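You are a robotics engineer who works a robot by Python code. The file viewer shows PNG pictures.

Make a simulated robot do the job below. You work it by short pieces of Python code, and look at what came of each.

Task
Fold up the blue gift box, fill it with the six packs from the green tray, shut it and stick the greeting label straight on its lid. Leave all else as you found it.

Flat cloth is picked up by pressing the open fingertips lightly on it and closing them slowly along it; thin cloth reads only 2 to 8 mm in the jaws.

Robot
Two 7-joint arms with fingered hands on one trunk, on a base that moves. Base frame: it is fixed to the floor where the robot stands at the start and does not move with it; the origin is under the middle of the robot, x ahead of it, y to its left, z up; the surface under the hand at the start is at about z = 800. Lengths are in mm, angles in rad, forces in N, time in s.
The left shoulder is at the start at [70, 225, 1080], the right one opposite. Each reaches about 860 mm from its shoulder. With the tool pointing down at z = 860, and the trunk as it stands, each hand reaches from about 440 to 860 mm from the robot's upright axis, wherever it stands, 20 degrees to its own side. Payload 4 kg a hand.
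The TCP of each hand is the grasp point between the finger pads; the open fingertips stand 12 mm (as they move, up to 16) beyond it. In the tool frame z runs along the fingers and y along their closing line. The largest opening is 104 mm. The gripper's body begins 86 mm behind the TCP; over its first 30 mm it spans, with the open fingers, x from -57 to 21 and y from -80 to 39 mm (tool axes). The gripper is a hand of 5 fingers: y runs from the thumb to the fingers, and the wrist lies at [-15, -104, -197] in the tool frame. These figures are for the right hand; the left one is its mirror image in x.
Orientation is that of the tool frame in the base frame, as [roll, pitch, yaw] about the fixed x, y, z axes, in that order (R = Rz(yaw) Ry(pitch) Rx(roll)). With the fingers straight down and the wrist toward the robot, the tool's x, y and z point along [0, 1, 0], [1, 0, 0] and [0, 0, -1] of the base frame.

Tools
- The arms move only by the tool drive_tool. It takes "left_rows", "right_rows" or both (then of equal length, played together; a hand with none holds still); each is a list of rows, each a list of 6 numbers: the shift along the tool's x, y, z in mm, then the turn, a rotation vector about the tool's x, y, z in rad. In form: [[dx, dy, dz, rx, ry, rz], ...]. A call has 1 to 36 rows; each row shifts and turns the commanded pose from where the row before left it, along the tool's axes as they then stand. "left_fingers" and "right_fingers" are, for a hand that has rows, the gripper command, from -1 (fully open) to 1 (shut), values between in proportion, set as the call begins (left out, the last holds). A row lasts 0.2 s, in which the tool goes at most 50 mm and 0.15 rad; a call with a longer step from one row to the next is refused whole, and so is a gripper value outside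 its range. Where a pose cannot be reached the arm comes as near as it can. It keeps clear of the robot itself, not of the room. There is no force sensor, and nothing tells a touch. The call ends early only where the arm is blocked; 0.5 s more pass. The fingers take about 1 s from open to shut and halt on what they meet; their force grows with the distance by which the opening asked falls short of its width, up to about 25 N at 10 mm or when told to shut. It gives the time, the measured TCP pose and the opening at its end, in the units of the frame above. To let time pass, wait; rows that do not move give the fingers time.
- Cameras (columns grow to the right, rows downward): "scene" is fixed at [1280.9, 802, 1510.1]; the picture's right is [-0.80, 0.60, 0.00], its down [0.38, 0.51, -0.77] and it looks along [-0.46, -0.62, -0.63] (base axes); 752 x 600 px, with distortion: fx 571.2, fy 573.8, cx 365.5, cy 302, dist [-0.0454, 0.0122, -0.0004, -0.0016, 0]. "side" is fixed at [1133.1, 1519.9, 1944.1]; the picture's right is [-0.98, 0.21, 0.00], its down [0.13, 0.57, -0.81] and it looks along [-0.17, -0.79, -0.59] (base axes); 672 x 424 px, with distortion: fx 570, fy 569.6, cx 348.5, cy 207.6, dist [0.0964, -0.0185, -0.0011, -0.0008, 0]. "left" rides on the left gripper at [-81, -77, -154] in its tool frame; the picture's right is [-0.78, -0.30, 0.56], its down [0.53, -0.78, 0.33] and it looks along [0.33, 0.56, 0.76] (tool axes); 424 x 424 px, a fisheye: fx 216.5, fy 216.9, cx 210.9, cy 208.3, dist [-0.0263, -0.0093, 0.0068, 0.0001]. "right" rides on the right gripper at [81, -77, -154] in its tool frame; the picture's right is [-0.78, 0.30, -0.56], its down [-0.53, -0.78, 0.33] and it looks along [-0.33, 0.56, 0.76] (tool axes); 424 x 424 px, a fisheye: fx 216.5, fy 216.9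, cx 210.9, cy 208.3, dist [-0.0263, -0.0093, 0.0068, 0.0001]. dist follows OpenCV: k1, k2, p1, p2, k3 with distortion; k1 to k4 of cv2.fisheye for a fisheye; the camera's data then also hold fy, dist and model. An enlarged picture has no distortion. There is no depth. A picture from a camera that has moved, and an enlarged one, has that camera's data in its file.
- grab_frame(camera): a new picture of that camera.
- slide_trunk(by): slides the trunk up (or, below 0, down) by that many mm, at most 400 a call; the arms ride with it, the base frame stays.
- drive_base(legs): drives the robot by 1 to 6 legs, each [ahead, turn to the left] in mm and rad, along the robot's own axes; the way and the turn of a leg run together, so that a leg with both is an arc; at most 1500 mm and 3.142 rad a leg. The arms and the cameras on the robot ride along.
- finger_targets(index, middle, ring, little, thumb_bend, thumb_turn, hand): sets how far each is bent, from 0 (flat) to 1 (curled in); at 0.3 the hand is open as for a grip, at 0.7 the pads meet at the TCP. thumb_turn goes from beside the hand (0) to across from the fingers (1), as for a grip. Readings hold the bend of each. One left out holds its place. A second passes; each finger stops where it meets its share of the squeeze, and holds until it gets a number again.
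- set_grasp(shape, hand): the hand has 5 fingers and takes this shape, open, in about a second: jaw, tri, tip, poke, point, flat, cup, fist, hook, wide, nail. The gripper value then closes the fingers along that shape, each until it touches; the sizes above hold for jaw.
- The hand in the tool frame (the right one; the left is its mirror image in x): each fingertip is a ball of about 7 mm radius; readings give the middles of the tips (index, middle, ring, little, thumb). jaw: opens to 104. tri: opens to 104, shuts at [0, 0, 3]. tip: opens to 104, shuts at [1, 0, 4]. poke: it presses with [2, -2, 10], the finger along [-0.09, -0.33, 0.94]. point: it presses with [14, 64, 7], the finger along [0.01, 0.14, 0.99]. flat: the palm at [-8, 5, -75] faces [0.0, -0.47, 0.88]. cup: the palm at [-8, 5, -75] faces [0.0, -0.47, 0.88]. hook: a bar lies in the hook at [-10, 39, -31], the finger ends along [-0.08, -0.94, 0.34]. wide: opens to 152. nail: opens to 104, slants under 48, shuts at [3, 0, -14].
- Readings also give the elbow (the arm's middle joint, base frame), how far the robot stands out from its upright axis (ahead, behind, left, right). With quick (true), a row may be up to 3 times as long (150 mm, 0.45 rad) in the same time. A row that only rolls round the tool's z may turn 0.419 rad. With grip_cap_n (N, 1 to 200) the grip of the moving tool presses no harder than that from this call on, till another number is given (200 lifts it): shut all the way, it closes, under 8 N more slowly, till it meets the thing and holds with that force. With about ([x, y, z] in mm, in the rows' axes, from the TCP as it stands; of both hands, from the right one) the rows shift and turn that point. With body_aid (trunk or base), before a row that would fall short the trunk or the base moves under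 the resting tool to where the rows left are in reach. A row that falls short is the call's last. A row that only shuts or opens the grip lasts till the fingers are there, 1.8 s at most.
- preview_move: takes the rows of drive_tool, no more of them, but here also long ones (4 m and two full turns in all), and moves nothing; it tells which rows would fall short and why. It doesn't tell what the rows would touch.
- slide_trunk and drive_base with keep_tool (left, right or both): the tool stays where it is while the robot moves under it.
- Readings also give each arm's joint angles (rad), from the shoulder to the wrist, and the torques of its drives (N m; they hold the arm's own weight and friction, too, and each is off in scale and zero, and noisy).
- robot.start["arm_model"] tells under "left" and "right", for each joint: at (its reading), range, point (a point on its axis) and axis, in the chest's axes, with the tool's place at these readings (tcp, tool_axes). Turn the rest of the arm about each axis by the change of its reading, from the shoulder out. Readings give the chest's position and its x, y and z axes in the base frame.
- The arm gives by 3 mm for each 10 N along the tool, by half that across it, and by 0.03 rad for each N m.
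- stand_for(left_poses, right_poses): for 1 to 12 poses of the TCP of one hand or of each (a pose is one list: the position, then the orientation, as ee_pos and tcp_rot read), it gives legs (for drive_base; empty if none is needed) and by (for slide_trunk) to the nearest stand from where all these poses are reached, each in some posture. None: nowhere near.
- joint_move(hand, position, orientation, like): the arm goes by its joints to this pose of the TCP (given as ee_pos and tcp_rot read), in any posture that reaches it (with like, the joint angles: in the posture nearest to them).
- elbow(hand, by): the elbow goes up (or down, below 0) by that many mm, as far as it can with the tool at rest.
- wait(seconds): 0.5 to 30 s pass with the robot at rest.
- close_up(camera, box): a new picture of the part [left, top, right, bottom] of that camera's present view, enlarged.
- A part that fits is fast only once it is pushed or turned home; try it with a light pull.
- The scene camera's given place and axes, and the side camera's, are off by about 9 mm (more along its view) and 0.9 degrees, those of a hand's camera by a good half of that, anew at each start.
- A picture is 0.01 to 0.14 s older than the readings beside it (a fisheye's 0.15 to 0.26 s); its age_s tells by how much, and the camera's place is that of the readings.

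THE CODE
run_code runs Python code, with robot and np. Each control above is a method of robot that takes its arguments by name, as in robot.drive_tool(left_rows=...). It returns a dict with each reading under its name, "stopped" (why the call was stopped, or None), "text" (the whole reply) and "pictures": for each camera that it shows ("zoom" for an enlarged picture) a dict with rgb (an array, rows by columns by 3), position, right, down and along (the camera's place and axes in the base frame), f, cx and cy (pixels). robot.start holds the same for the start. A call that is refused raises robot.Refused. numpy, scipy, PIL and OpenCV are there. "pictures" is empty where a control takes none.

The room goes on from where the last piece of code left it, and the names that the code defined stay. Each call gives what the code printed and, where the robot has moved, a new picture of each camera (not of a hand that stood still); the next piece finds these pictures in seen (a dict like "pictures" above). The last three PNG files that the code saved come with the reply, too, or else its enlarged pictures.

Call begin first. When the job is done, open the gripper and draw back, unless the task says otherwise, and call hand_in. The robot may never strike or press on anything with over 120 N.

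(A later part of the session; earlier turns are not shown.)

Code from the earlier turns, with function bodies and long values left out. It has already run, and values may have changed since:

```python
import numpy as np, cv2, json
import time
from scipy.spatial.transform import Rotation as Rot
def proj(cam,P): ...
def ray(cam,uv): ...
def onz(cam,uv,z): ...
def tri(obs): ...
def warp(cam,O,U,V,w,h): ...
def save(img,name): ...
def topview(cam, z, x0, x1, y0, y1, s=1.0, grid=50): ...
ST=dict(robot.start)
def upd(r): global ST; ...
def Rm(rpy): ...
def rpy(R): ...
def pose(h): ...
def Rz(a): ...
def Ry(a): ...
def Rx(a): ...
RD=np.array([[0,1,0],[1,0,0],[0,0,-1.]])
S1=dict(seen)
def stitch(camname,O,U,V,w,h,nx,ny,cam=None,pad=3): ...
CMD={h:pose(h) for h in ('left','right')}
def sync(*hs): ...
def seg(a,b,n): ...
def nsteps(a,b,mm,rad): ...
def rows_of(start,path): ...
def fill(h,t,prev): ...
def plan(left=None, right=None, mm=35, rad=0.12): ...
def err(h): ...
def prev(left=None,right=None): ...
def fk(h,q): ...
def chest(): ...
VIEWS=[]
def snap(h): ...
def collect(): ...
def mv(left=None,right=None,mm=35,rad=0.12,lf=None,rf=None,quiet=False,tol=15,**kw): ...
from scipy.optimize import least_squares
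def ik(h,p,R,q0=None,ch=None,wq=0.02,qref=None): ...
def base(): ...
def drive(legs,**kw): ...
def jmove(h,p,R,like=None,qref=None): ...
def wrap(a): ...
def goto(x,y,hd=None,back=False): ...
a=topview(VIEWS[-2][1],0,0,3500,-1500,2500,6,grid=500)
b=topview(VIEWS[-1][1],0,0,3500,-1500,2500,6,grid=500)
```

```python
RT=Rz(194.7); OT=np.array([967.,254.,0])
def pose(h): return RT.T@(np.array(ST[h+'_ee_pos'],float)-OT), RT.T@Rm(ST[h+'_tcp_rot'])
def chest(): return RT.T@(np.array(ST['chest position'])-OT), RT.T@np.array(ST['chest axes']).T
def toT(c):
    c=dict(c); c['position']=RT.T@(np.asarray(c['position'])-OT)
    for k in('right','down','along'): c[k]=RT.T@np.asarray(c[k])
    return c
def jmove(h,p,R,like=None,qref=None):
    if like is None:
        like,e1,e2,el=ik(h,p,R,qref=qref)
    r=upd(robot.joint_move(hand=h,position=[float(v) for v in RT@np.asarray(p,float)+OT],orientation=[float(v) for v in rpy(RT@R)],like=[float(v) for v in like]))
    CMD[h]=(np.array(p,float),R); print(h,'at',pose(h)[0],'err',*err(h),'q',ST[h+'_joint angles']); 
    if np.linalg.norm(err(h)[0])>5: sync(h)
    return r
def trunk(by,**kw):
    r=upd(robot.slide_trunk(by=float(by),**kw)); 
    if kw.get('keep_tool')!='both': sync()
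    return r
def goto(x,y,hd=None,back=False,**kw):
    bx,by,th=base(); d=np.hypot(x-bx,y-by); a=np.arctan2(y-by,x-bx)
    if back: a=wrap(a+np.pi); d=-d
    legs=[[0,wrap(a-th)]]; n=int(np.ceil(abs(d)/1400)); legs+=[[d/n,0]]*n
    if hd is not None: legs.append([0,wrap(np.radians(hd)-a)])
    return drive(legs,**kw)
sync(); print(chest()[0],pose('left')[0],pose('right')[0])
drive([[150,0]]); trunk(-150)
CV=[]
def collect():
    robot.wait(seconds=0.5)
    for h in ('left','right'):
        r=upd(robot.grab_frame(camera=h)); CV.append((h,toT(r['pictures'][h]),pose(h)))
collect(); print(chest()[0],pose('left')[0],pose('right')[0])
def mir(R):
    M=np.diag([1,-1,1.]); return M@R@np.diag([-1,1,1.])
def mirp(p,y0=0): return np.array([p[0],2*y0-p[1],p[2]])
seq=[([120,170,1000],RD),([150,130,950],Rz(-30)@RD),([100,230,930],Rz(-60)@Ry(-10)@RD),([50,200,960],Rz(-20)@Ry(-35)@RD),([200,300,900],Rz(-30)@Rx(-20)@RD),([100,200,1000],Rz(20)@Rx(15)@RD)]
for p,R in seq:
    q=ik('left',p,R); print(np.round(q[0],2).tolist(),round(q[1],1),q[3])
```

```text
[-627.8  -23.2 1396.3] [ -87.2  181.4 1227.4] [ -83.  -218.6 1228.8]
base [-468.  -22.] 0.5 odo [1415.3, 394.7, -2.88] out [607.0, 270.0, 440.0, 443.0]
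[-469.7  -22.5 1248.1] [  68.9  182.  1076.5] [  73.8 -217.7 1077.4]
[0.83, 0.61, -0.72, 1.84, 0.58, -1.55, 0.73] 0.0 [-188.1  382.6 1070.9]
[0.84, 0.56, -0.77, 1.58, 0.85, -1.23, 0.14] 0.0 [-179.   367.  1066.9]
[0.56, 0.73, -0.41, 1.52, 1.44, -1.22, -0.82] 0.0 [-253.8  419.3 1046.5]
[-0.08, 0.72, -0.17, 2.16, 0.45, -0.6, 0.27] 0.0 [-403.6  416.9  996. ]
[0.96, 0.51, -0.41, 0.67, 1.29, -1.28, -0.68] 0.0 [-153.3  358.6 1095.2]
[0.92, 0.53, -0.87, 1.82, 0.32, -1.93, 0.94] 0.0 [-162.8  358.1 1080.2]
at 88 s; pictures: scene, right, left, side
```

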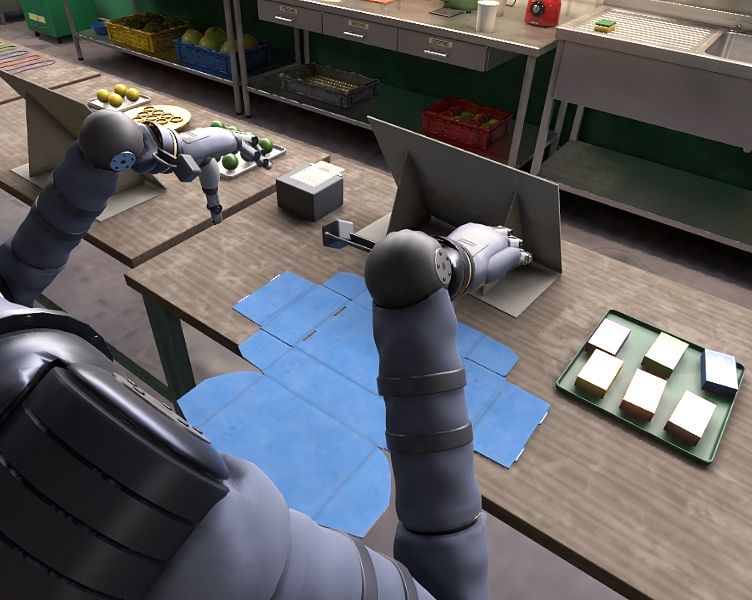

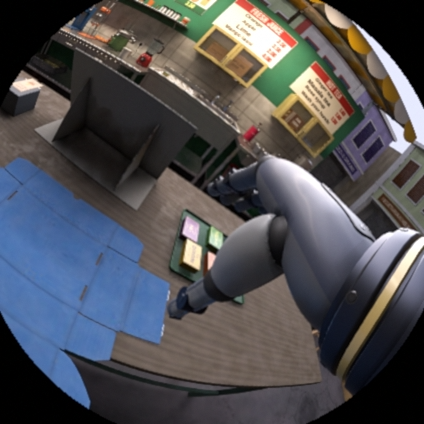

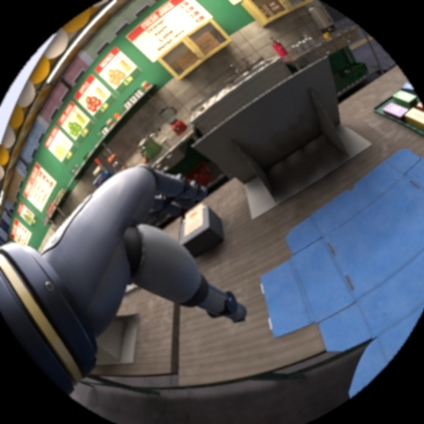

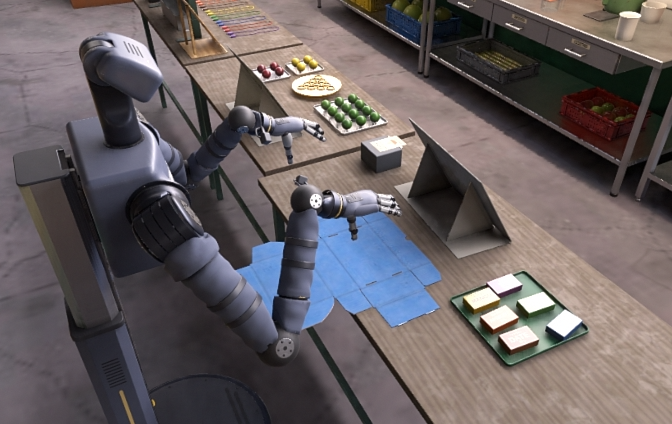

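```python
seq=[([120,170,1000],RD),([150,150,950],Rz(-30)@RD),([100,200,930],Rz(-60)@Ry(-10)@RD),([80,200,960],Rz(-20)@Ry(-35)@RD),([170,270,900],Rz(-30)@Rx(-20)@RD),([100,160,920],Rz(0)@RD),([100,170,1000],Rz(15)@Rx(15)@RD),([100,200,1000],Rz(-20)@Ry(-10)@RD)]
for p,R in seq:
    mv(left=[(p,R)],right=[(mirp(p,-20),mir(R))]); collect()
def montage(ims,n):
    ims=list(ims)
    while len(ims)%n: ims.append(np.zeros_like(ims[0]))
    return np.vstack([np.hstack(ims[i:i+n]) for i in range(0,len(ims),n)])
save(montage([v[1]['rgb'] for v in CV if v[0]=='left'],3),'a.png')
```

```text
MSG ["left joints allow a turn about the tool's z of: [3.316, -0.698]", "right joints allow a turn about the tool's z of: [0.698, -3.316]"]
left at [121.9 170.8 998.8] err [ 1.9  0.8 -1.2] [ 0.1  0.1 -0.2] open 103.7
right at [ 122.5 -209.6  999.8] err [ 2.5  0.4 -0.2] [-0.1  0.  -0.1] open 103.6
MSG ["left joints allow a turn about the tool's z of: [1.745, -2.094]", "right joints allow a turn about the tool's z of: [2.094, -1.745]"]
left at [151.2 150.1 948.3] err [ 1.2  0.1 -1.7] [-0.4 -0.  -0.1] open 103.7
right at [ 151.2 -190.   948.3] err [ 1.2  0.  -1.7] [ 0.1 -0.3 -0. ] open 103.6
MSG ["left joints allow a turn about the tool's z of: [2.443, -2.618]", "right joints allow a turn about the tool's z of: [2.618, -2.443]"]
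left at [100.6 201.5 927.8] err [ 0.6  1.5 -2.2] [ 0.1  0.1 -0.3] open 103.7
right at [ 101.2 -239.7  929.3] err [ 1.2  0.3 -0.7] [ 0.2 -0.4  0.1] open 103.6
MSG ["left joints allow a turn about the tool's z of: [4.712, -0.524]", "right joints allow a turn about the tool's z of: [0.524, -4.712]"]
left at [ 81.9 200.  958.9] err [ 1.9 -0.  -1.1] [-0.1  0.2  0.1] open 103.7
right at [  79.2 -241.6  959.3] err [-0.8 -1.6 -0.7] [ 0.2  0.1 -0.1] open 103.6
MSG ["left joints allow a turn about the tool's z of: [0.524, -2.269]", "right joints allow a turn about the tool's z of: [2.269, -0.524]"]
left at [172.2 268.9 899.6] err [ 2.2 -1.1 -0.4] [-0.1  0.1 -0.1] open 103.7
right at [ 169.9 -310.6  899.9] err [-0.1 -0.6 -0.1] [0.2 0.2 0.2] open 103.6
MSG ["left joints allow a turn about the tool's z of: [3.491, -1.396]", "right joints allow a turn about the tool's z of: [1.222, -3.491]"]
left at [100.6 157.1 919. ] err [ 0.6 -2.9 -1. ] [-0.1  0.1  0.1] open 103.7
right at [  97.6 -199.3  919.4] err [-2.4  0.7 -0.6] [ 0.1 -0.  -0.3] open 103.6
MSG ["left joints allow a turn about the tool's z of: [3.665, -0.698]", "right joints allow a turn about the tool's z of: [0.698, -3.665]"]
left at [ 100.8  170.2 1000.3] err [0.8 0.2 0.3] [-0.2  0.2  0.2] open 103.7
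right at [  99.4 -208.1 1000. ] err [-0.6  1.9 -0. ] [-0.2 -0.1 -0.4] open 103.6
MSG ["left joints allow a turn about the tool's z of: [3.316, -1.745]", "right joints allow a turn about the tool's z of: [1.745, -3.316]"]
left at [101.3 199.8 998.9] err [ 1.3 -0.2 -1.1] [ 0.  -0.1 -0.3] open 103.7
right at [  99.9 -239.1 1000.1] err [-0.1  0.9  0.1] [-0.1  0.1  0.2] open 103.6
at 107 s; pictures: scene, right, left, side, a.png
```

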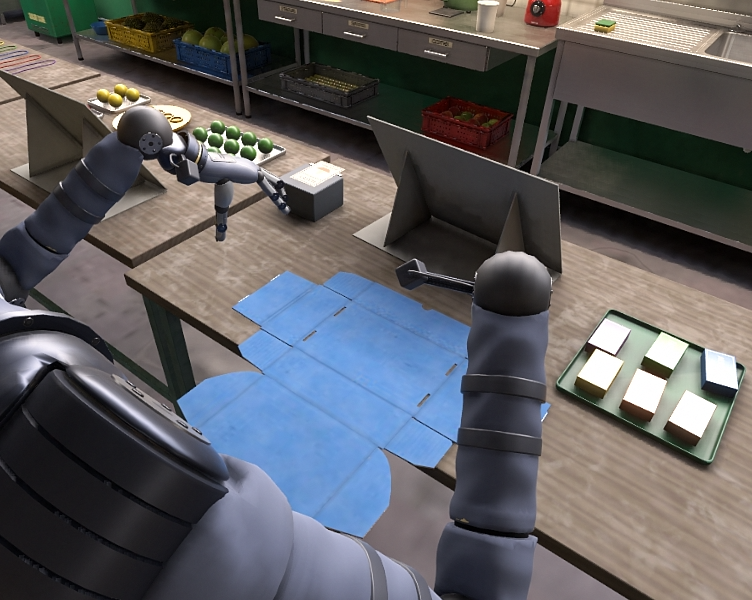

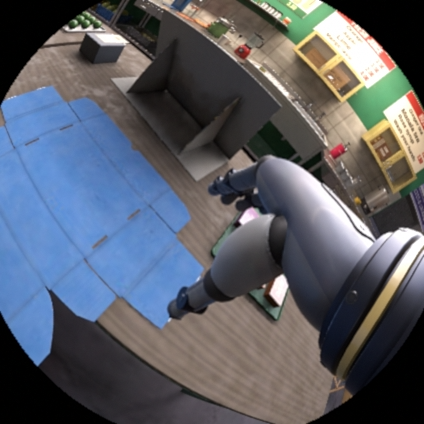

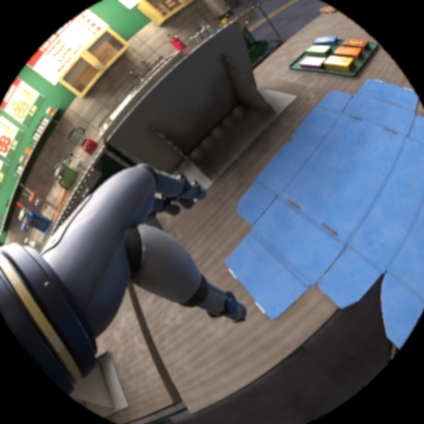

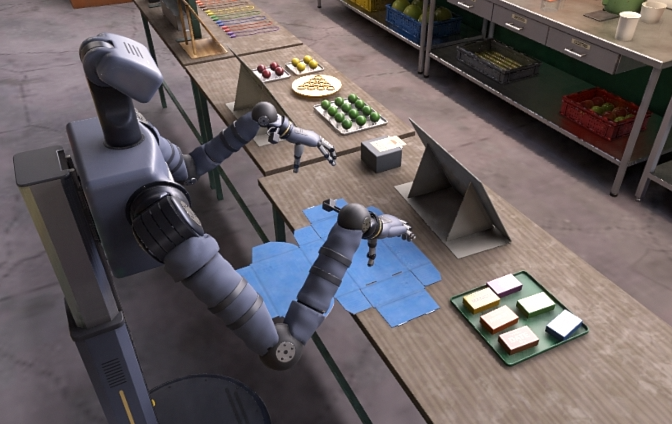

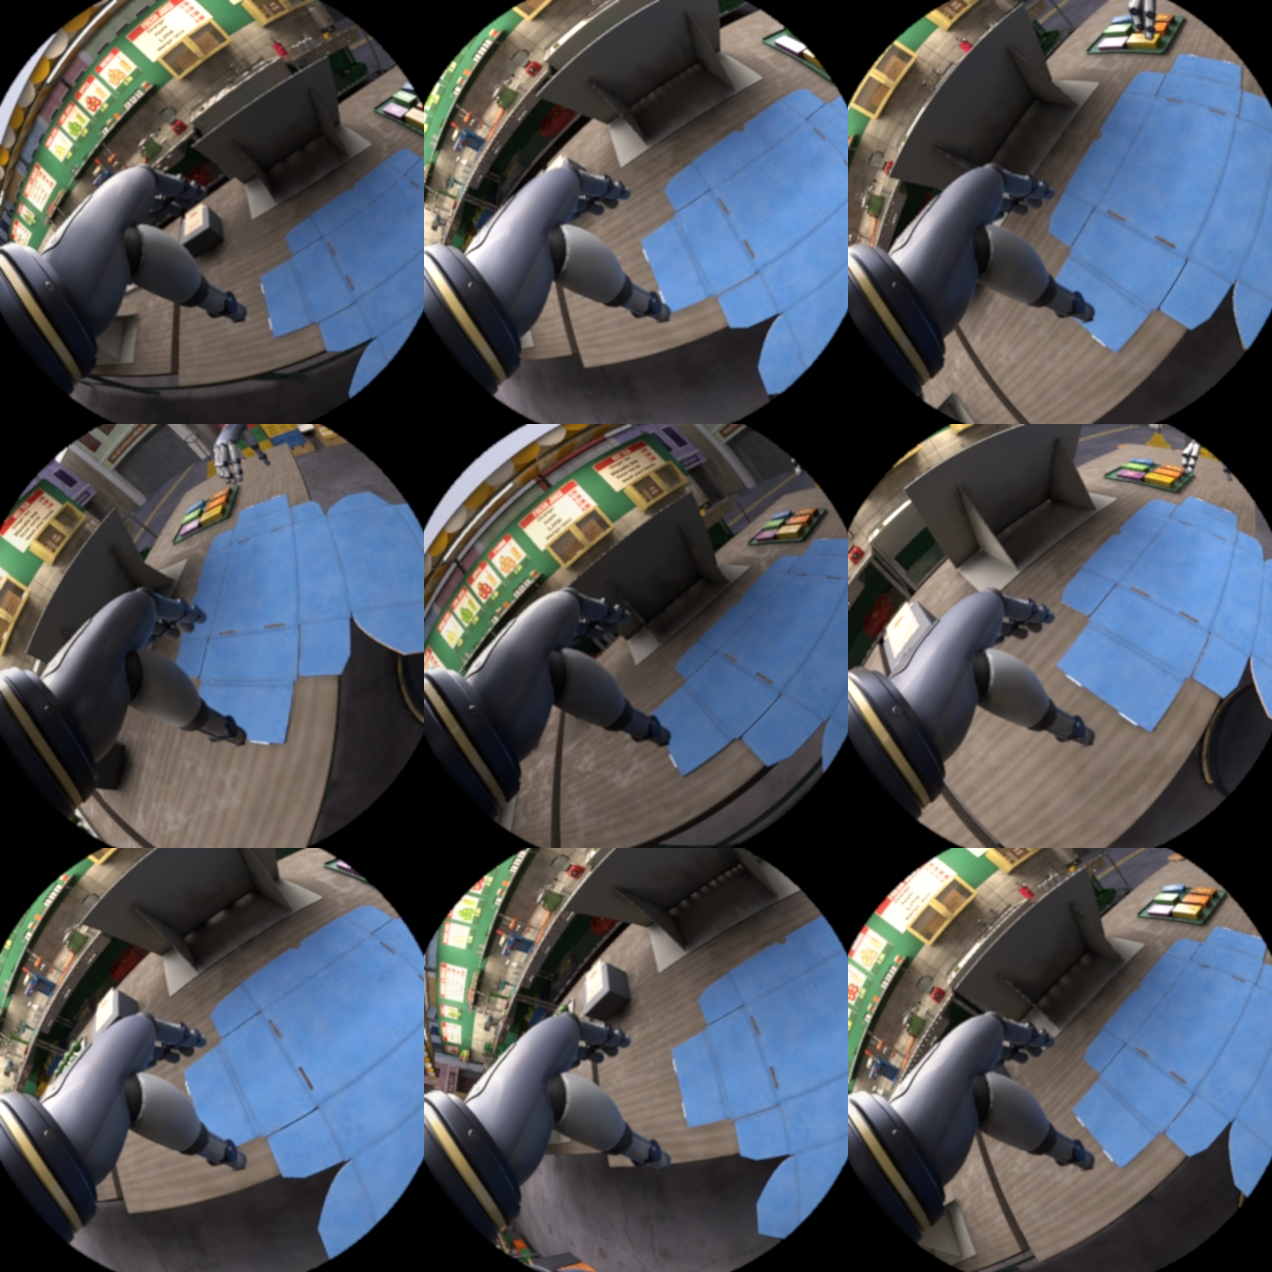

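```python
_mv=mv
def mv(left=None,right=None,mm=35,rad=0.12,lf=None,rf=None,quiet=False,tol=15,**kw):
    paths=plan(left,right,mm,rad); n=len(next(iter(paths.values())))
    for i in range(0,n,36):
        a=dict(kw)
        for h in paths: a[h+'_rows']=rows_of(CMD[h],paths[h][i:i+36])
        if i==0:
            if lf is not None: a['left_fingers']=float(lf)
            if rf is not None: a['right_fingers']=float(rf)
        r=upd(robot.drive_tool(**a))
        for h in paths: CMD[h]=paths[h][i:i+36][-1]
        extra=[l for l in r['text'].split('\n') if not any(l.startswith(k) for k in ('t:','left_','right_','trunk travel','robot x','stands out','chest ','left joints allow','right joints allow'))]
        if extra: print('MSG',extra)
        bad=any(np.linalg.norm(err(h)[0])>tol or np.linalg.norm(err(h)[1])>5 for h in paths)
        if r.get('stopped') or bad or any('short' in e for e in extra):
            for h in paths: print(h,'at',pose(h)[0],'err',*err(h))
            sync(*paths); raise RuntimeError('stopped')
    if not quiet:
        for h in paths: print(h,'at',pose(h)[0],'err',*err(h),'open',ST[h+'_opening'])
    return r
def handmask(h):
    m=np.zeros((424,424),np.uint8); cv2.circle(m,(211,208),225,1,-1)
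    poly=np.array([[0,235],[50,235],[105,168],[150,158],[212,180],[212,215],[165,225],[215,280],[252,300],[252,328],[200,315],[135,290],[105,340],[100,424],[0,424]])
    if h=='right': poly=np.array([[424,222],[375,222],[315,160],[265,150],[203,178],[203,210],[240,218],[198,275],[162,298],[162,324],[215,308],[280,285],[312,335],[320,424],[424,424]])
    cv2.fillPoly(m,[poly],0); return m
ALL=[dict(h=h,cam=c,pose=p,mask=handmask(h)) for h,c,p in CV]
ALL+= [dict(h=k,cam=toT(S1[k]),pose=None,mask=np.ones(S1[k]['rgb'].shape[:2],np.uint8)) for k in('scene','side')]
def corr(cam,x):
    c=dict(cam); A=np.stack([cam['right'],cam['down'],cam['along']],1)
    c['position']=cam['position']+A@x[:3]; A=A@Rot.from_rotvec(x[3:6]).as_matrix()
    c['right'],c['down'],c['along']=A.T; return c
X0,X1,Y0,Y1=-280,520,-620,560
def tv(cam,mask,z):
    w=Y1-Y0;h=X1-X0
    img,m=warp(cam,[X1,Y1,z],[0,-1,0],[-1,0,0],w,h)
    c2=dict(cam);c2['rgb']=mask*255; mm_,_=warp(c2,[X1,Y1,z],[0,-1,0],[-1,0,0],w,h)
    return img,m&(mm_>250)
T=[tv(v['cam'],v['mask'],800) for v in ALL]
def avg(T):
    s=sum(t[0]*t[1][...,None].astype(float) for t in T); n=sum(t[1].astype(float) for t in T)
    return (s/np.maximum(n,1)[...,None]).astype(np.uint8)
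save(avg(T[:18]),'a.png'); save(T[18][0],'b.png')
```

```text
at 107 s; pictures: a.png, b.png
```

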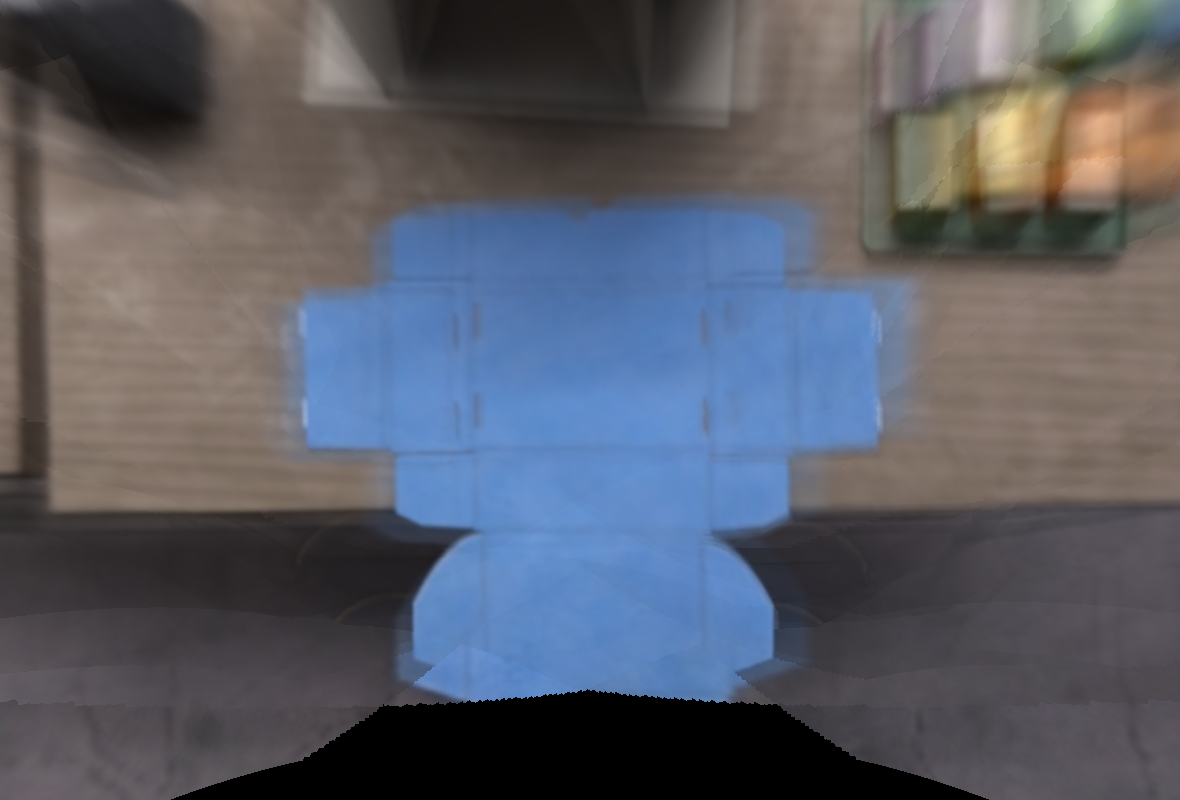

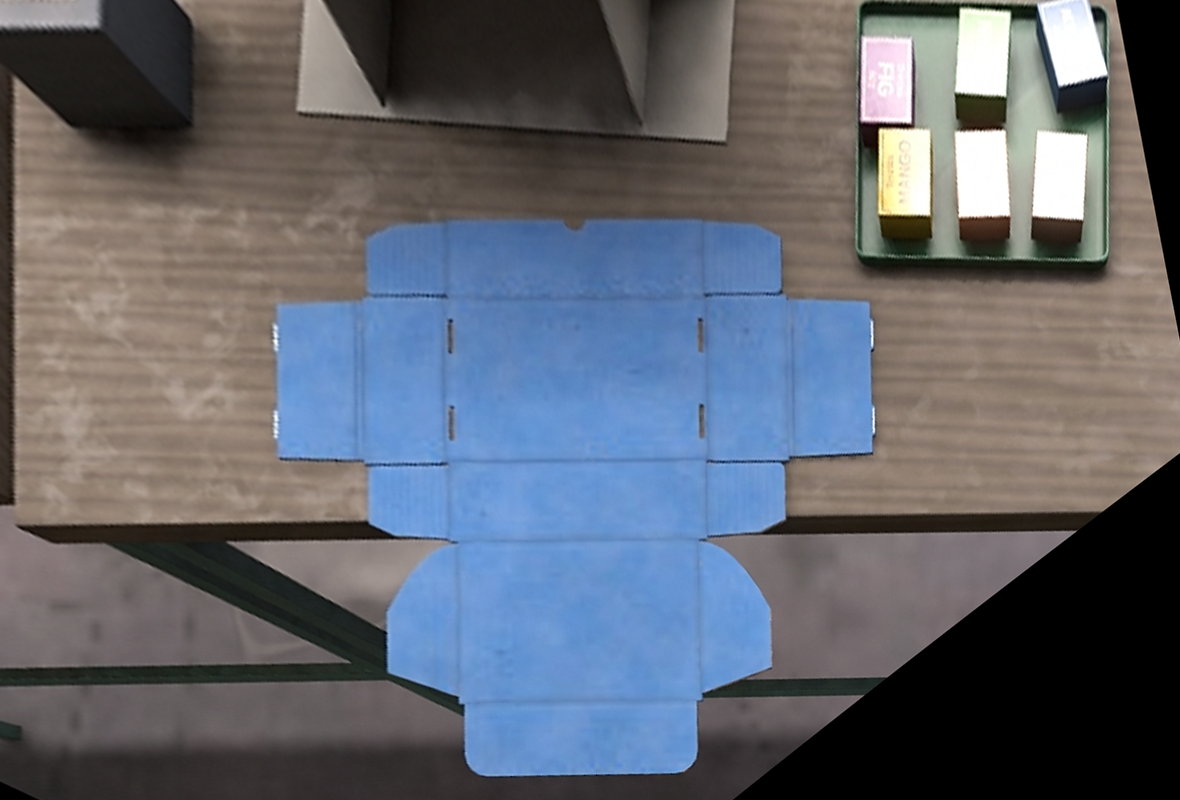

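```python
feat_px=dict(a1=(278,304),a2=(280,458),b1=(870,302),b2=(872,453),s1=(451,336),s2=(452,422),s3=(701,335),s4=(702,421),
 e1=(368,240),e2=(780,237),e3=(369,522),e4=(785,520),n=(574,224),j1=(366,298),j2=(784,298),j3=(368,462),j4=(786,460),
 k1=(452,541),k2=(704,541),d1=(388,668),d2=(772,668),c1=(298,112),c2=(726,141),t1=(15,525),r1=(862,262),r2=(1102,263),
 m1=(462,698),m2=(700,697),u1=(472,770),u2=(690,768),g1=(446,296),g2=(705,295),g3=(448,463),g4=(707,462))
sc=ALL[18]['cam']
FP={k:onz(sc,proj(sc,[X1-j,Y1-i,800.]),812.) for k,(i,j) in feat_px.items()}
names=list(FP)
def patch(cam,mask,P,r):
    img,m=warp(cam,[P[0]+r,P[1]+r,P[2]],[0,-1,0],[-1,0,0],2*r+1,2*r+1)
    c2=dict(cam);c2['rgb']=mask*255; mm_,_=warp(c2,[P[0]+r,P[1]+r,P[2]],[0,-1,0],[-1,0,0],2*r+1,2*r+1)
    return img.astype(np.float32),m&(mm_>250)
def fe(img):
    g=(img[...,2]-img[...,0])/(img.sum(-1)+30)*3+0.6*np.log(img.mean(-1)+20)
    return cv2.GaussianBlur(g,(0,0),1.2)
def match(cams,FP,R=30,r=20,thr=0.8):
    obs=[]
    for pi,k in enumerate(names):
        P=FP[k]; t,_=patch(cams[18],ALL[18]['mask'],P,r); t=fe(t)
        for vi,v in enumerate(ALL):
            if vi==18: obs.append((vi,pi,proj(cams[18],P))); continue
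            im,m=patch(cams[vi],v['mask'],P,R+r)
            if m[R:-R,R:-R].mean()<0.98: continue
            s=cv2.matchTemplate(fe(im),t,cv2.TM_CCOEFF_NORMED); _,mx,_,(i,j)=cv2.minMaxLoc(s)
            if mx<thr or i in(0,2*R) or j in (0,2*R): continue
            di=(s[j,i-1]-s[j,i+1])/(2*(s[j,i-1]-2*s[j,i]+s[j,i+1])); dj=(s[j-1,i]-s[j+1,i])/(2*(s[j-1,i]-2*s[j,i]+s[j+1,i]))
            obs.append((vi,pi,proj(cams[vi],P+np.array([-(j+dj-R),-(i+di-R),0]))))
    return obs
keys=['left','right','scene','side']
def cams_of(x):
    out=[]
    for vi,v in enumerate(ALL):
        c=corr(v['cam'],x[6*keys.index(v['h']):][:6]*[1,1,1,.001,.001,.001])
        if vi<18: c=corr(c,x[24+6*vi:][:6]*[1,1,1,.001,.001,.001])
        out.append(c)
    return out
def BA(obs,x0):
    by=[(np.array([o[1] for o in obs if o[0]==vi]),np.array([o[2] for o in obs if o[0]==vi])) for vi in range(20)]
    def f(x):
        cs=cams_of(x); P=x[132:].reshape(-1,3); r=[]
        for vi,(pi,uv) in enumerate(by):
            if len(pi): r.append(((proj(cs[vi],P[pi])-uv)/0.35).ravel())
        r.append(x[:24]/np.array([4,4,4,8,8,8]*2+[8,8,12,15,15,15]*2)); r.append(x[24:132]/np.array([.8,.8,.8,2,2,2]*18)); r.append((P[:,2]-812)/30)
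        return np.concatenate(r)
    s=least_squares(f,x0,loss='soft_l1',max_nfev=25); r=f(s.x)[:2*len(obs)]*0.35
    print(len(obs),'obs; median px',np.median(np.abs(r)).round(2),'90%',np.percentile(np.abs(r),90).round(2)); return s.x
x=np.r_[np.zeros(132),np.array([FP[k] for k in names]).ravel()]
t0=time.time()
for R_ in (30,8):
    obs=match(cams_of(x),FP,R=R_); x=BA(obs,x); FP=dict(zip(names,x[132:].reshape(-1,3)))
print(time.time()-t0); print(x[:24].reshape(4,6))
for pi,k in enumerate(names): print(k,FP[k],sum(o[1]==pi for o in obs))
```

```text
344 obs; median px 0.09 90% 0.29
385 obs; median px 0.08 90% 0.28
37.14080786705017
[[ -1.1   0.8   3.7  -9.9   8.5   8.9]
 [  8.2   4.8   5.   -5.8   6.2   3.6]
 [ -6.3   3.7   5.4   1.9  25.1  -9. ]
 [ -1.4  -0.2  -0.5 -10.2  -2.    4.5]]
a1 [223.6 254.4 804.2] 12
a2 [ 70.2 252.5 803.7] 11
b1 [ 227.8 -325.1  804.5] 9
b2 [  74.  -325.9  804.4] 10
s1 [192.6  87.1 803.4] 19
s2 [106.1  86.3 803.5] 16
s3 [ 193.7 -157.1  803.6] 18
s4 [ 106.7 -157.6  803.6] 16
e1 [288.9 168.  803.7] 16
e2 [ 293.7 -236.1  804.2] 14
e3 [  5.1 167.  804. ] 12
e4 [   5.6 -239.2  803.6] 12
n [305.9 -32.6 803.6] 18
j1 [230.5 169.8 803.6] 15
j2 [ 231.5 -239.5  803.3] 13
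j3 [ 65.6 167.8 803.5] 13
j4 [  67.2 -240.2  804. ] 12
k1 [-14.   92.7 804.3] 11
k2 [ -13.9 -160.7  804.7] 12
d1 [-137.   150.   803.1] 3
d2 [-140.5 -224.8  804.1] 4
c1 [413.4 236.  803.2] 13
c2 [ 387.2 -183.1  803.3] 16
t1 [ 11.6 520.9 792.8] 2
r1 [ 266.1 -317.9  804.9] 8
r2 [ 264.  -556.6  805.7] 7
m1 [-169.9   73.4  809. ] 2
m2 [-167.9 -153.3  801.6] 2
u1 [-239.9   64.7  808.1] 2
u2 [-237.9 -142.7  801.1] 2
g1 [232.5  92.8 803.3] 18
g2 [ 234.1 -161.6  803.7] 19
g3 [ 66.1  90.7 803. ] 14
g4 [  65.8 -162.8  803.5] 14
at 107 s; pictures: none, as the robot has not moved
```

```python
CAL={k:x[6*i:6*i+6]*[1,1,1,.001,.001,.001] for i,k in enumerate(keys)}
XCAL=x.copy()
def fix(name,c): return corr(toT(c),CAL[name])
def cam(name): 
    r=robot.grab_frame(camera=name); return fix(name,r['pictures'][name])
def zoom(name,box): return fix(name,robot.close_up(camera=name,box=[int(round(t)) for t in box])['pictures']['zoom'])
def stitch(camname,O,U,V,w,h,nx,ny,pad=3):
    c0=cam(camname); out,_=warp(c0,O,U,V,w,h); out=out.astype(np.float32)
    H,W=c0['rgb'].shape[:2]; O,U,V=map(lambda t:np.asarray(t,float),(O,U,V))
    for a in range(nx):
        for b in range(ny):
            i0,i1=a*w//nx,(a+1)*w//nx; j0,j1=b*h//ny,(b+1)*h//ny
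            c=proj(c0,[O+i*U+j*V for i in (i0,(i0+i1)/2,i1) for j in (j0,(j0+j1)/2,j1)])
            box=[max(0,c[:,0].min()-pad),max(0,c[:,1].min()-pad),min(W-1,c[:,0].max()+pad),min(H-1,c[:,1].max()+pad)]
            if box[2]-box[0]<5 or box[3]-box[1]<5: continue
            try: z=zoom(camname,box)
            except Exception as e: print(e); continue
            if z['f']<c0['f']: continue
            im,m=warp(z,O+i0*U+j0*V,U,V,i1-i0,j1-j0)
            if m.sum()>10:
                g=out[j0:j1,i0:i1][m].mean()/max(1,im[m].mean())
                out[j0:j1,i0:i1][m]=im[m]*g
    return np.clip(out,0,255).astype(np.uint8)
def grid(img,x1,y1,s,g=20):
    img=img.copy(); h,w=img.shape[:2]
    for xx in range(int(np.ceil((x1-h*s)/g)*g),int(x1)+1,g):
        j=int(round((x1-xx)/s)); cv2.line(img,(0,j),(8,j),(255,255,0),1); cv2.putText(img,str(xx),(9,j+3),0,0.35,(255,255,0),1)
    for yy in range(int(np.ceil((y1-w*s)/g)*g),int(y1)+1,g):
        i=int(round((y1-yy)/s)); cv2.line(img,(i,0),(i,8),(255,255,0),1); cv2.putText(img,str(yy),(i-10,18),0,0.33,(255,255,0),1)
    return img
mv(left=[([150,200,960],Rz(-10)@RD)],right=[([60,-280,1000],Rz(20)@Ry(10)@RD)]); robot.wait(seconds=0.5)
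img=stitch('left',[320,280,803.6],[0,-.3,0],[-.3,0,0],1100,1200,4,4); save(grid(img,320,280,.3),'a.png')
img=stitch('right',[100,-10,803.6],[0,-.3,0],[-.3,0,0],1000,1200,4,4); save(grid(img,100,-10,.3),'b.png')
```

```text
left at [150.9 200.1 958.9] err [ 0.9  0.1 -1.1] [0.1 0.  0.2] open 103.7
right at [  61.1 -280.4  999.7] err [ 1.1 -0.4 -0.3] [ 0.2  0.1 -0.2] open 103.6
at 108 s; pictures: scene, right, left, side, a.png, b.png
```

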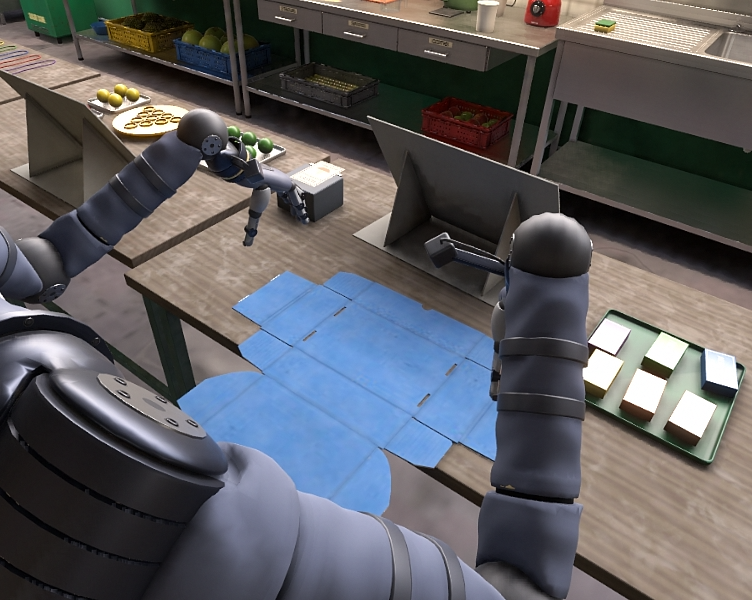

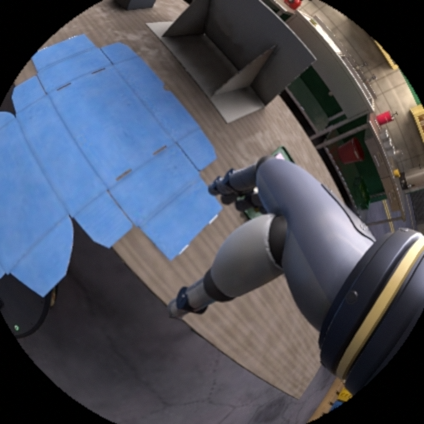

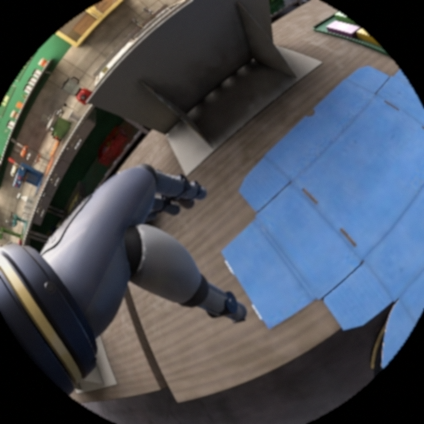

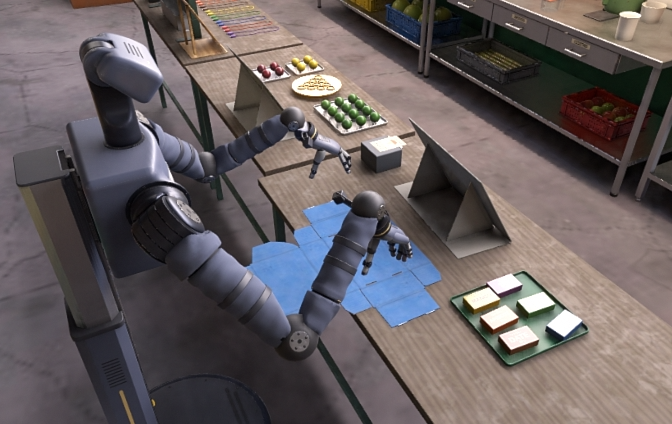

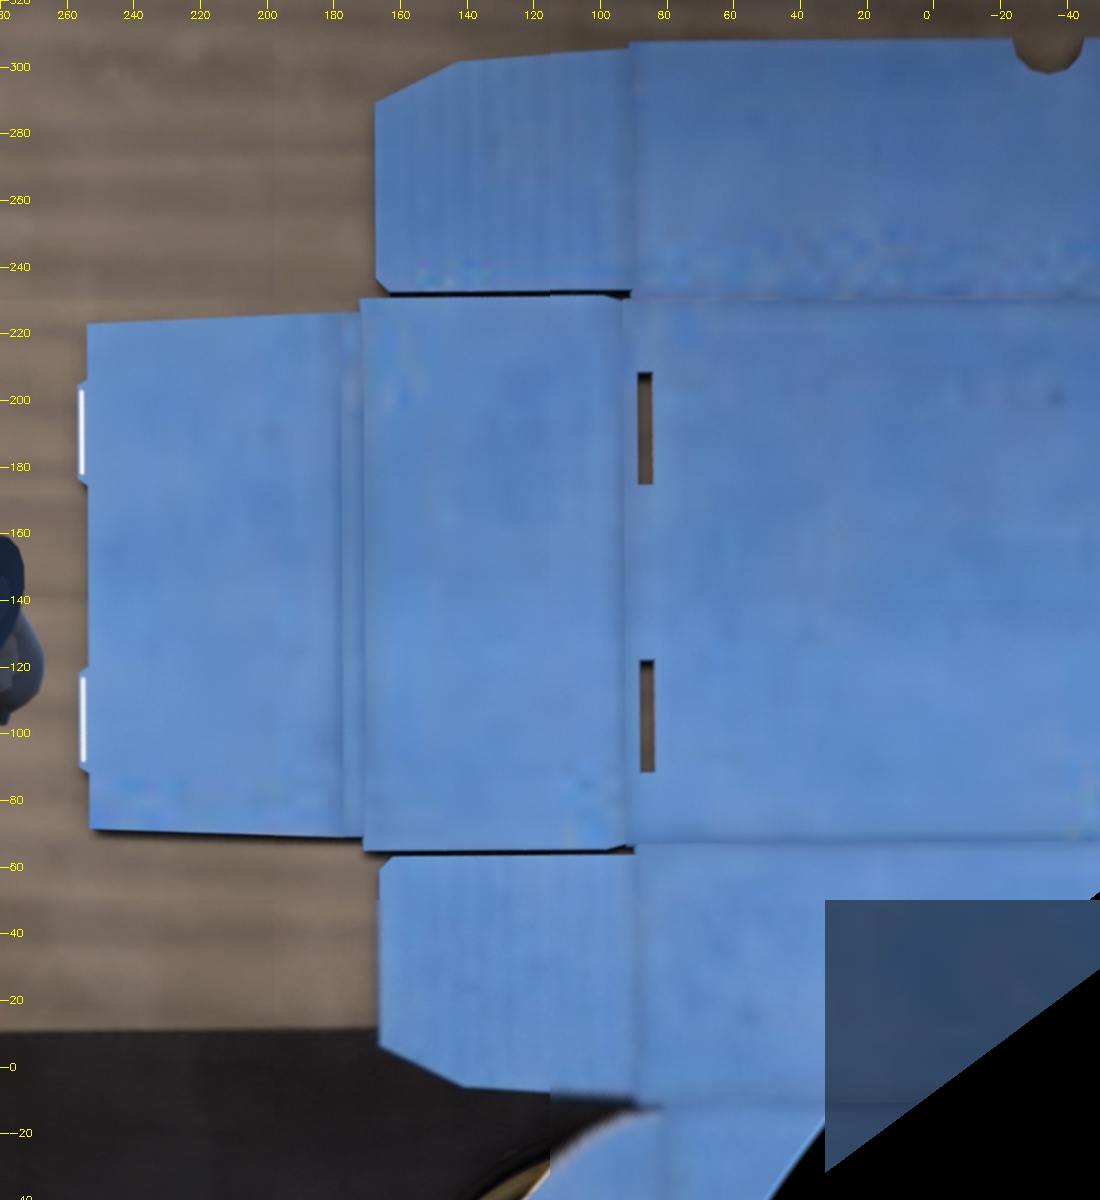

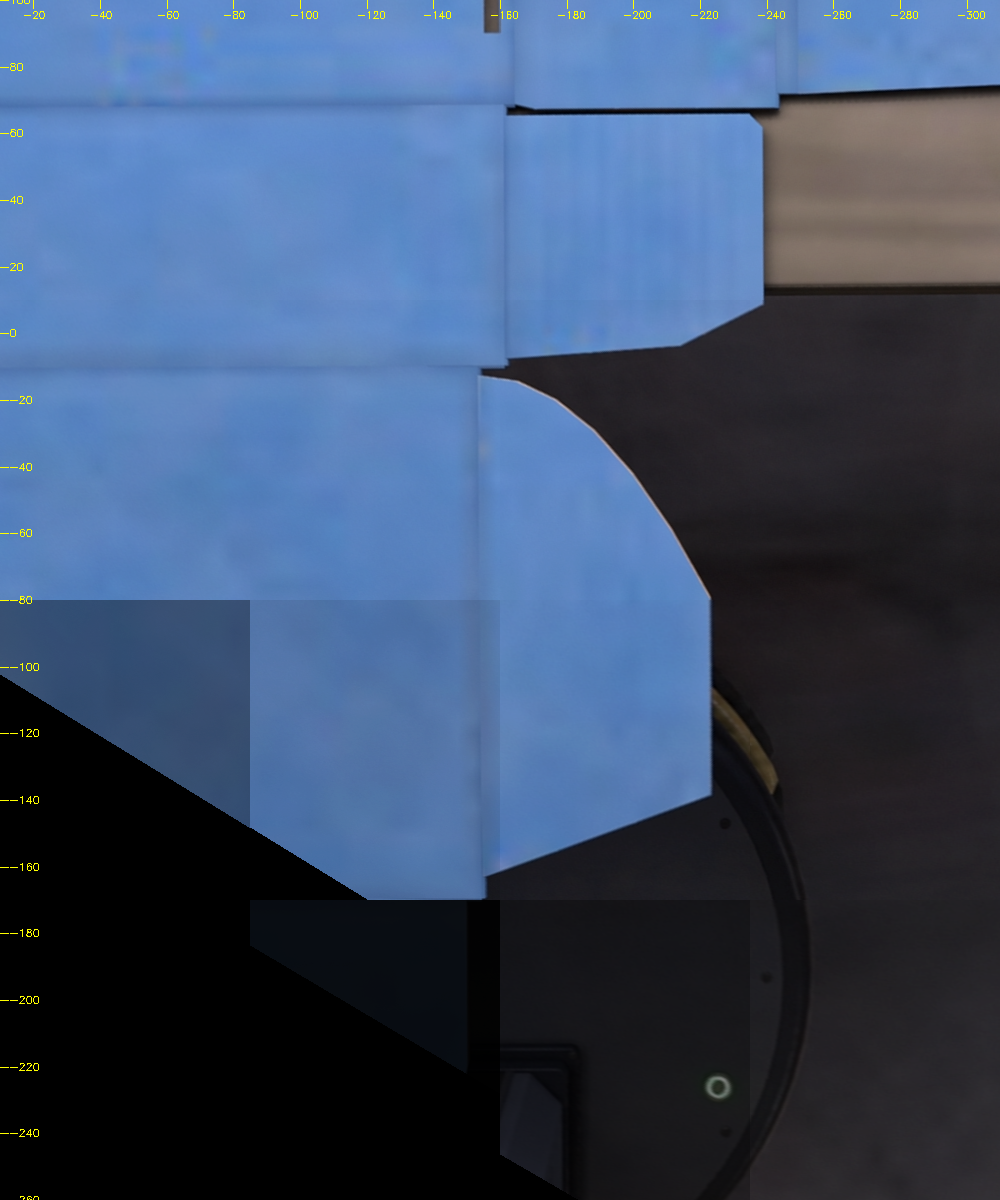

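```python
def look(name,P,half,size=500,up=(0,0,1)):
    # virtual upright pinhole view of point P, +-half mm wide, from an enlarged picture
    c0=cam(name); P=np.asarray(P,float); d=P-c0['position']; D=np.linalg.norm(d); d/=D
    rt=np.cross(d,up)
    if np.linalg.norm(rt)<0.15: rt=np.cross(d,[1,0,0])
    rt/=np.linalg.norm(rt); dn=np.cross(d,rt); s=2*half/size
    O=P-rt*half-dn*half
    n=1 if name in('scene','side') or half/D<0.25 else (2 if half/D<0.6 else 3)
    img=stitch(name,O,rt*s,dn*s,size,size,n,n)
    return dict(position=c0['position'],right=rt,down=dn,along=d,f=D/s,cx=size/2,cy=size/2,rgb=img)
def tips(h):
    p,R=pose(h); return p+np.array(ST[h+'_fingertips'])@R.T
def shape(h,s): return upd(robot.set_grasp(shape=s,hand=h))
def fing(h,**k): return upd(robot.finger_targets(hand=h,**k))
mv(left=[([130,130,980],RD)],right=[([110,-230,900],Rz(70)@Ry(-30)@RD)])
ims=[]
for s in ('jaw','flat','point','poke','nail','hook'):
    shape('left',s); print(s,ST['left_bend'],ST['left_fingertips'])
    p,R=pose('left'); ims.append(look('right',p+R@[0,0,-70],150,440)['rgb'])
save(montage(ims,3),'a.png')
```

```text
left at [129.2 129.5 978.9] err [-0.8 -0.5 -1.1] [ 0.2 -0.   0. ] open 103.7
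right at [ 108.6 -230.4  900.2] err [-1.4 -0.4  0.2] [ 0.1 -0.1 -0.3] open 103.6
jaw [0.3, 0.3, 0.3, 0.3, 0.3, 0.97] [[-6.5, 58.0, 1.9], [11.2, 58.8, 3.3], [28.5, 60.5, -0.3], [43.2, 57.1, -19.0], [-0.6, -58.9, 1.9]]
flat [0.01, 0.03, 0.06, 0.08, 0.34, 0.11] [[-10.6, 94.7, -21.5], [9.6, 102.0, -15.1], [31.8, 90.3, -17.6], [53.0, 70.5, -29.9], [-46.0, 53.0, -44.8]]
point [0.27, 0.96, 0.98, 0.96, 0.98, 0.58] [[-14.0, 64.1, -1.0], [9.4, -8.2, -52.4], [25.3, -8.5, -58.8], [38.0, -10.3, -60.8], [-17.7, 33.8, -26.6]]
poke [0.66, 0.91, 0.91, 0.92, 1.0, 0.94] [[-2.3, 6.5, 4.5], [9.0, -3.2, -45.5], [24.7, -6.8, -49.1], [37.9, -7.9, -55.4], [-10.7, 1.2, -39.2]]
nail [0.31, 0.93, 0.95, 0.96, 0.33, 0.97] [[0.0, 57.5, 2.7], [8.3, -4.2, -47.3], [25.3, -6.7, -54.8], [35.9, -8.2, -61.8], [0.4, -55.7, 2.8]]
hook [0.56, 0.5, 0.56, 0.63, 0.77, 0.16] [[-7.8, 34.9, -13.3], [10.3, 39.0, -8.4], [28.8, 32.1, -14.8], [47.9, 24.5, -27.9], [-47.3, 48.7, -42.0]]
at 118 s; pictures: scene, right, left, side, a.png
```

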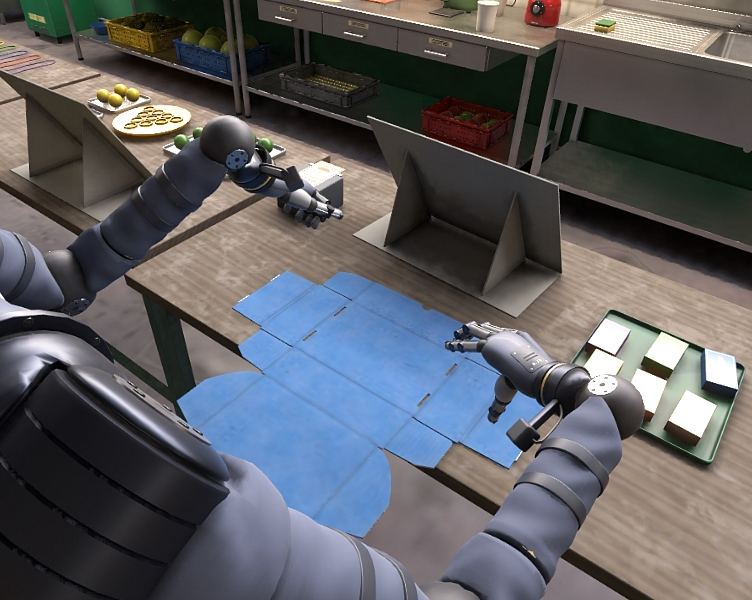

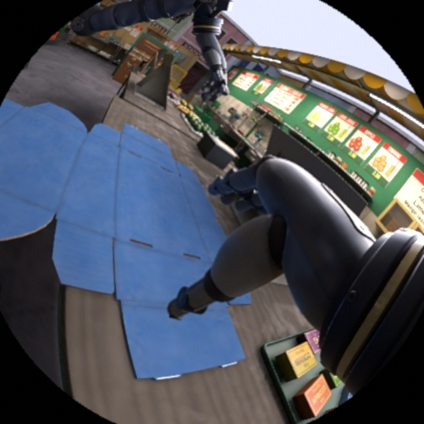

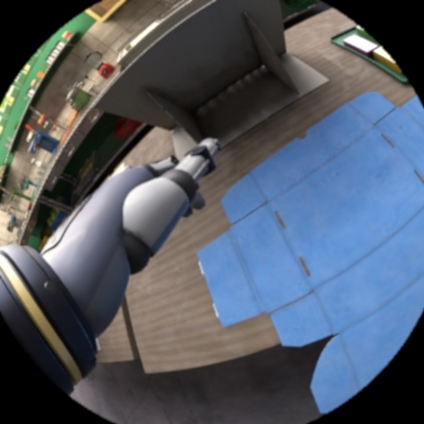

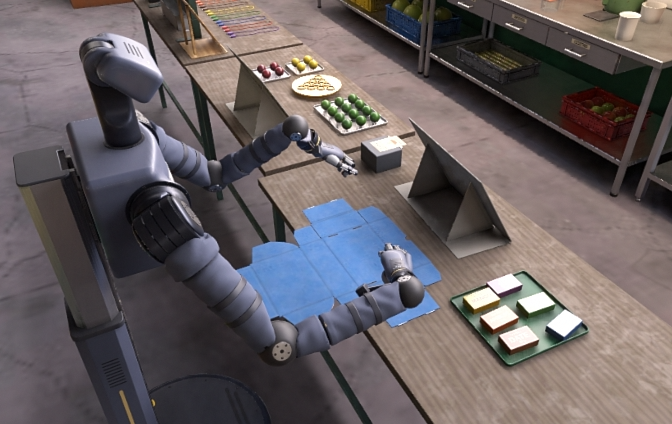

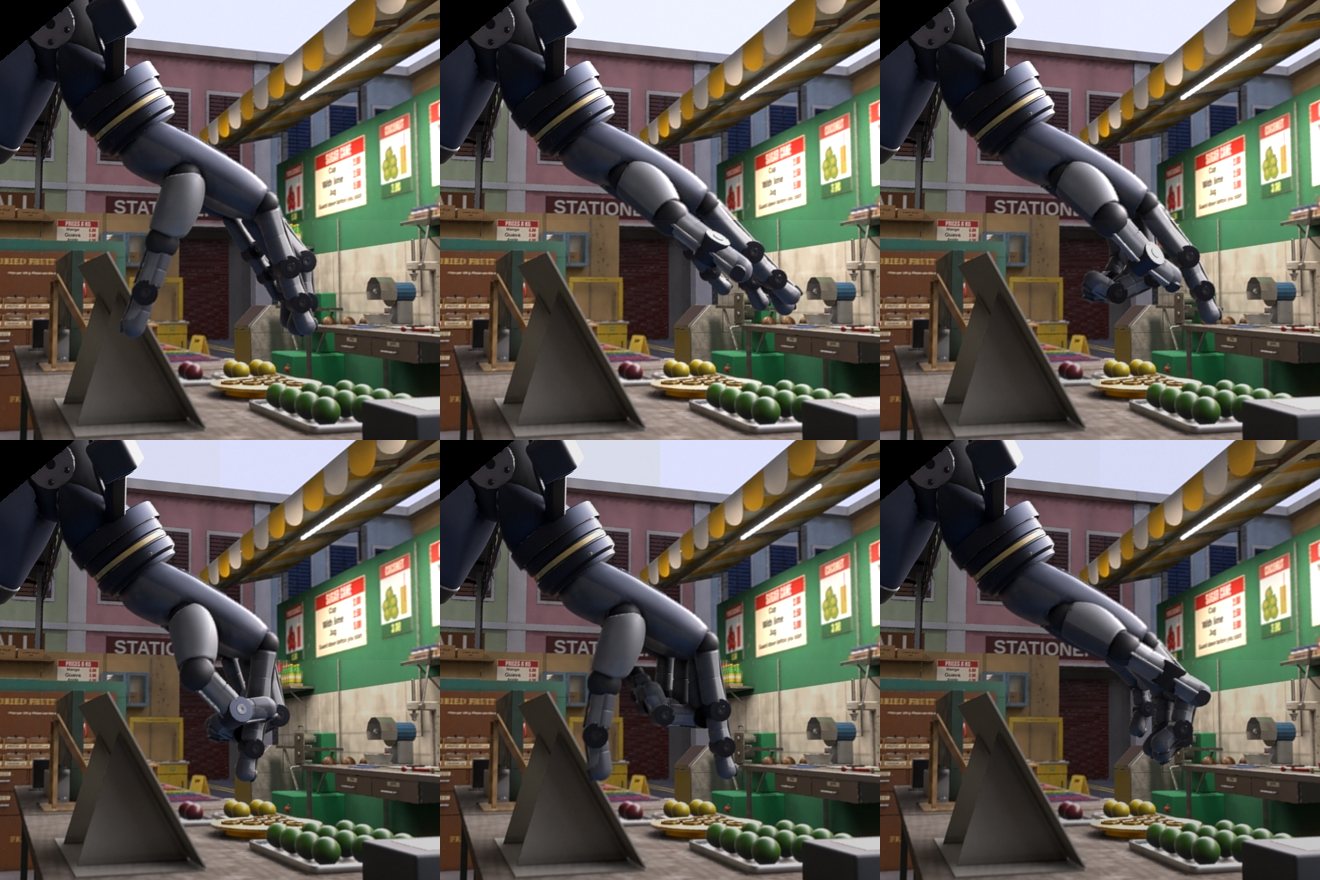

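```python
ims=[]
shape('left','jaw')
for b,tb,tt in ((0,0,1),(0.15,0,0),(0.3,0.15,0.5),(0.5,0.5,1),(0.65,0.3,0),(0.85,0.6,0)):
    fing('left',index=b,middle=b,ring=b,little=b,thumb_bend=tb,thumb_turn=tt); print(b,tb,tt,ST['left_bend'],ST['left_fingertips'])
    if b in (0,0.15,0.5):
        p,R=pose('left'); ims.append(look('right',p+R@[0,0,-70],150,440)['rgb'])
shape('left','nail')
for g in (0.2,0.7):
    mv(left=[(None,None)],lf=g,quiet=True); print(ST['left_opening'],ST['left_fingertips'])
    p,R=pose('left'); ims.append(look('right',p+R@[0,0,-20],55,440)['rgb'])
shape('left','jaw'); mv(left=[(None,None)],lf=0.9,quiet=True); print(ST['left_opening'],ST['left_fingertips'])
p,R=pose('left'); ims.append(look('right',p+R@[0,0,-40],80,440)['rgb'])
save(montage(ims,3),'a.png')
```

```text
0 0 1 [0.23, 0.07, 0.0, 0.14, 0.0, 0.96] [[-9.3, 67.2, -1.5], [9.9, 96.8, -12.4], [32.1, 97.5, -23.8], [49.8, 67.3, -26.2], [-2.3, -79.3, -8.6]]
0.15 0 0 [0.14, 0.15, 0.15, 0.15, 0.0, 0.67] [[-7.6, 80.3, -8.6], [10.7, 85.1, -2.8], [29.8, 80.0, -9.4], [47.1, 66.7, -25.7], [-51.5, -77.6, -19.2]]
0.3 0.15 0.5 [0.29, 0.3, 0.3, 0.29, 0.2, 0.48] [[-6.0, 60.8, 2.9], [11.5, 58.1, 4.5], [26.9, 60.2, 0.5], [42.6, 58.0, -20.2], [-71.5, -66.9, -26.8]]
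0.5 0.5 1 [0.34, 0.5, 0.5, 0.5, 0.48, 0.88] [[-7.6, 51.5, 4.9], [9.9, 33.1, 4.1], [27.0, 33.9, -0.3], [42.9, 35.9, -12.5], [-19.1, -35.8, 3.0]]
0.65 0.3 0 [0.65, 0.65, 0.65, 0.65, 0.29, 0.63] [[-5.9, 13.4, 4.2], [11.3, 14.9, 3.8], [26.6, 14.1, -0.6], [43.4, 16.1, -12.3], [-54.3, -59.3, -11.0]]
0.85 0.6 0 [0.79, 0.82, 0.81, 0.81, 0.6, 0.32] [[-4.4, -11.0, -11.3], [10.1, -13.8, -19.6], [24.6, -15.7, -20.7], [36.0, -12.1, -28.1], [-78.9, -13.0, -29.5]]
40.9 [[-0.5, 28.5, -14.5], [9.5, -4.0, -46.8], [25.2, -7.2, -54.4], [35.3, -8.0, -62.8], [-1.3, -28.3, -14.5]]
14.9 [[-3.2, 12.8, -13.8], [9.5, -4.0, -46.8], [25.2, -7.2, -54.4], [35.3, -8.0, -62.8], [-3.2, -15.8, -16.3]]
5.3 [[-6.5, 5.8, 3.0], [11.2, 8.0, 3.2], [28.5, 10.3, 0.6], [42.0, 11.7, -12.0], [-0.5, -6.2, 0.3]]
at 133 s; pictures: scene, left, side, a.png
```

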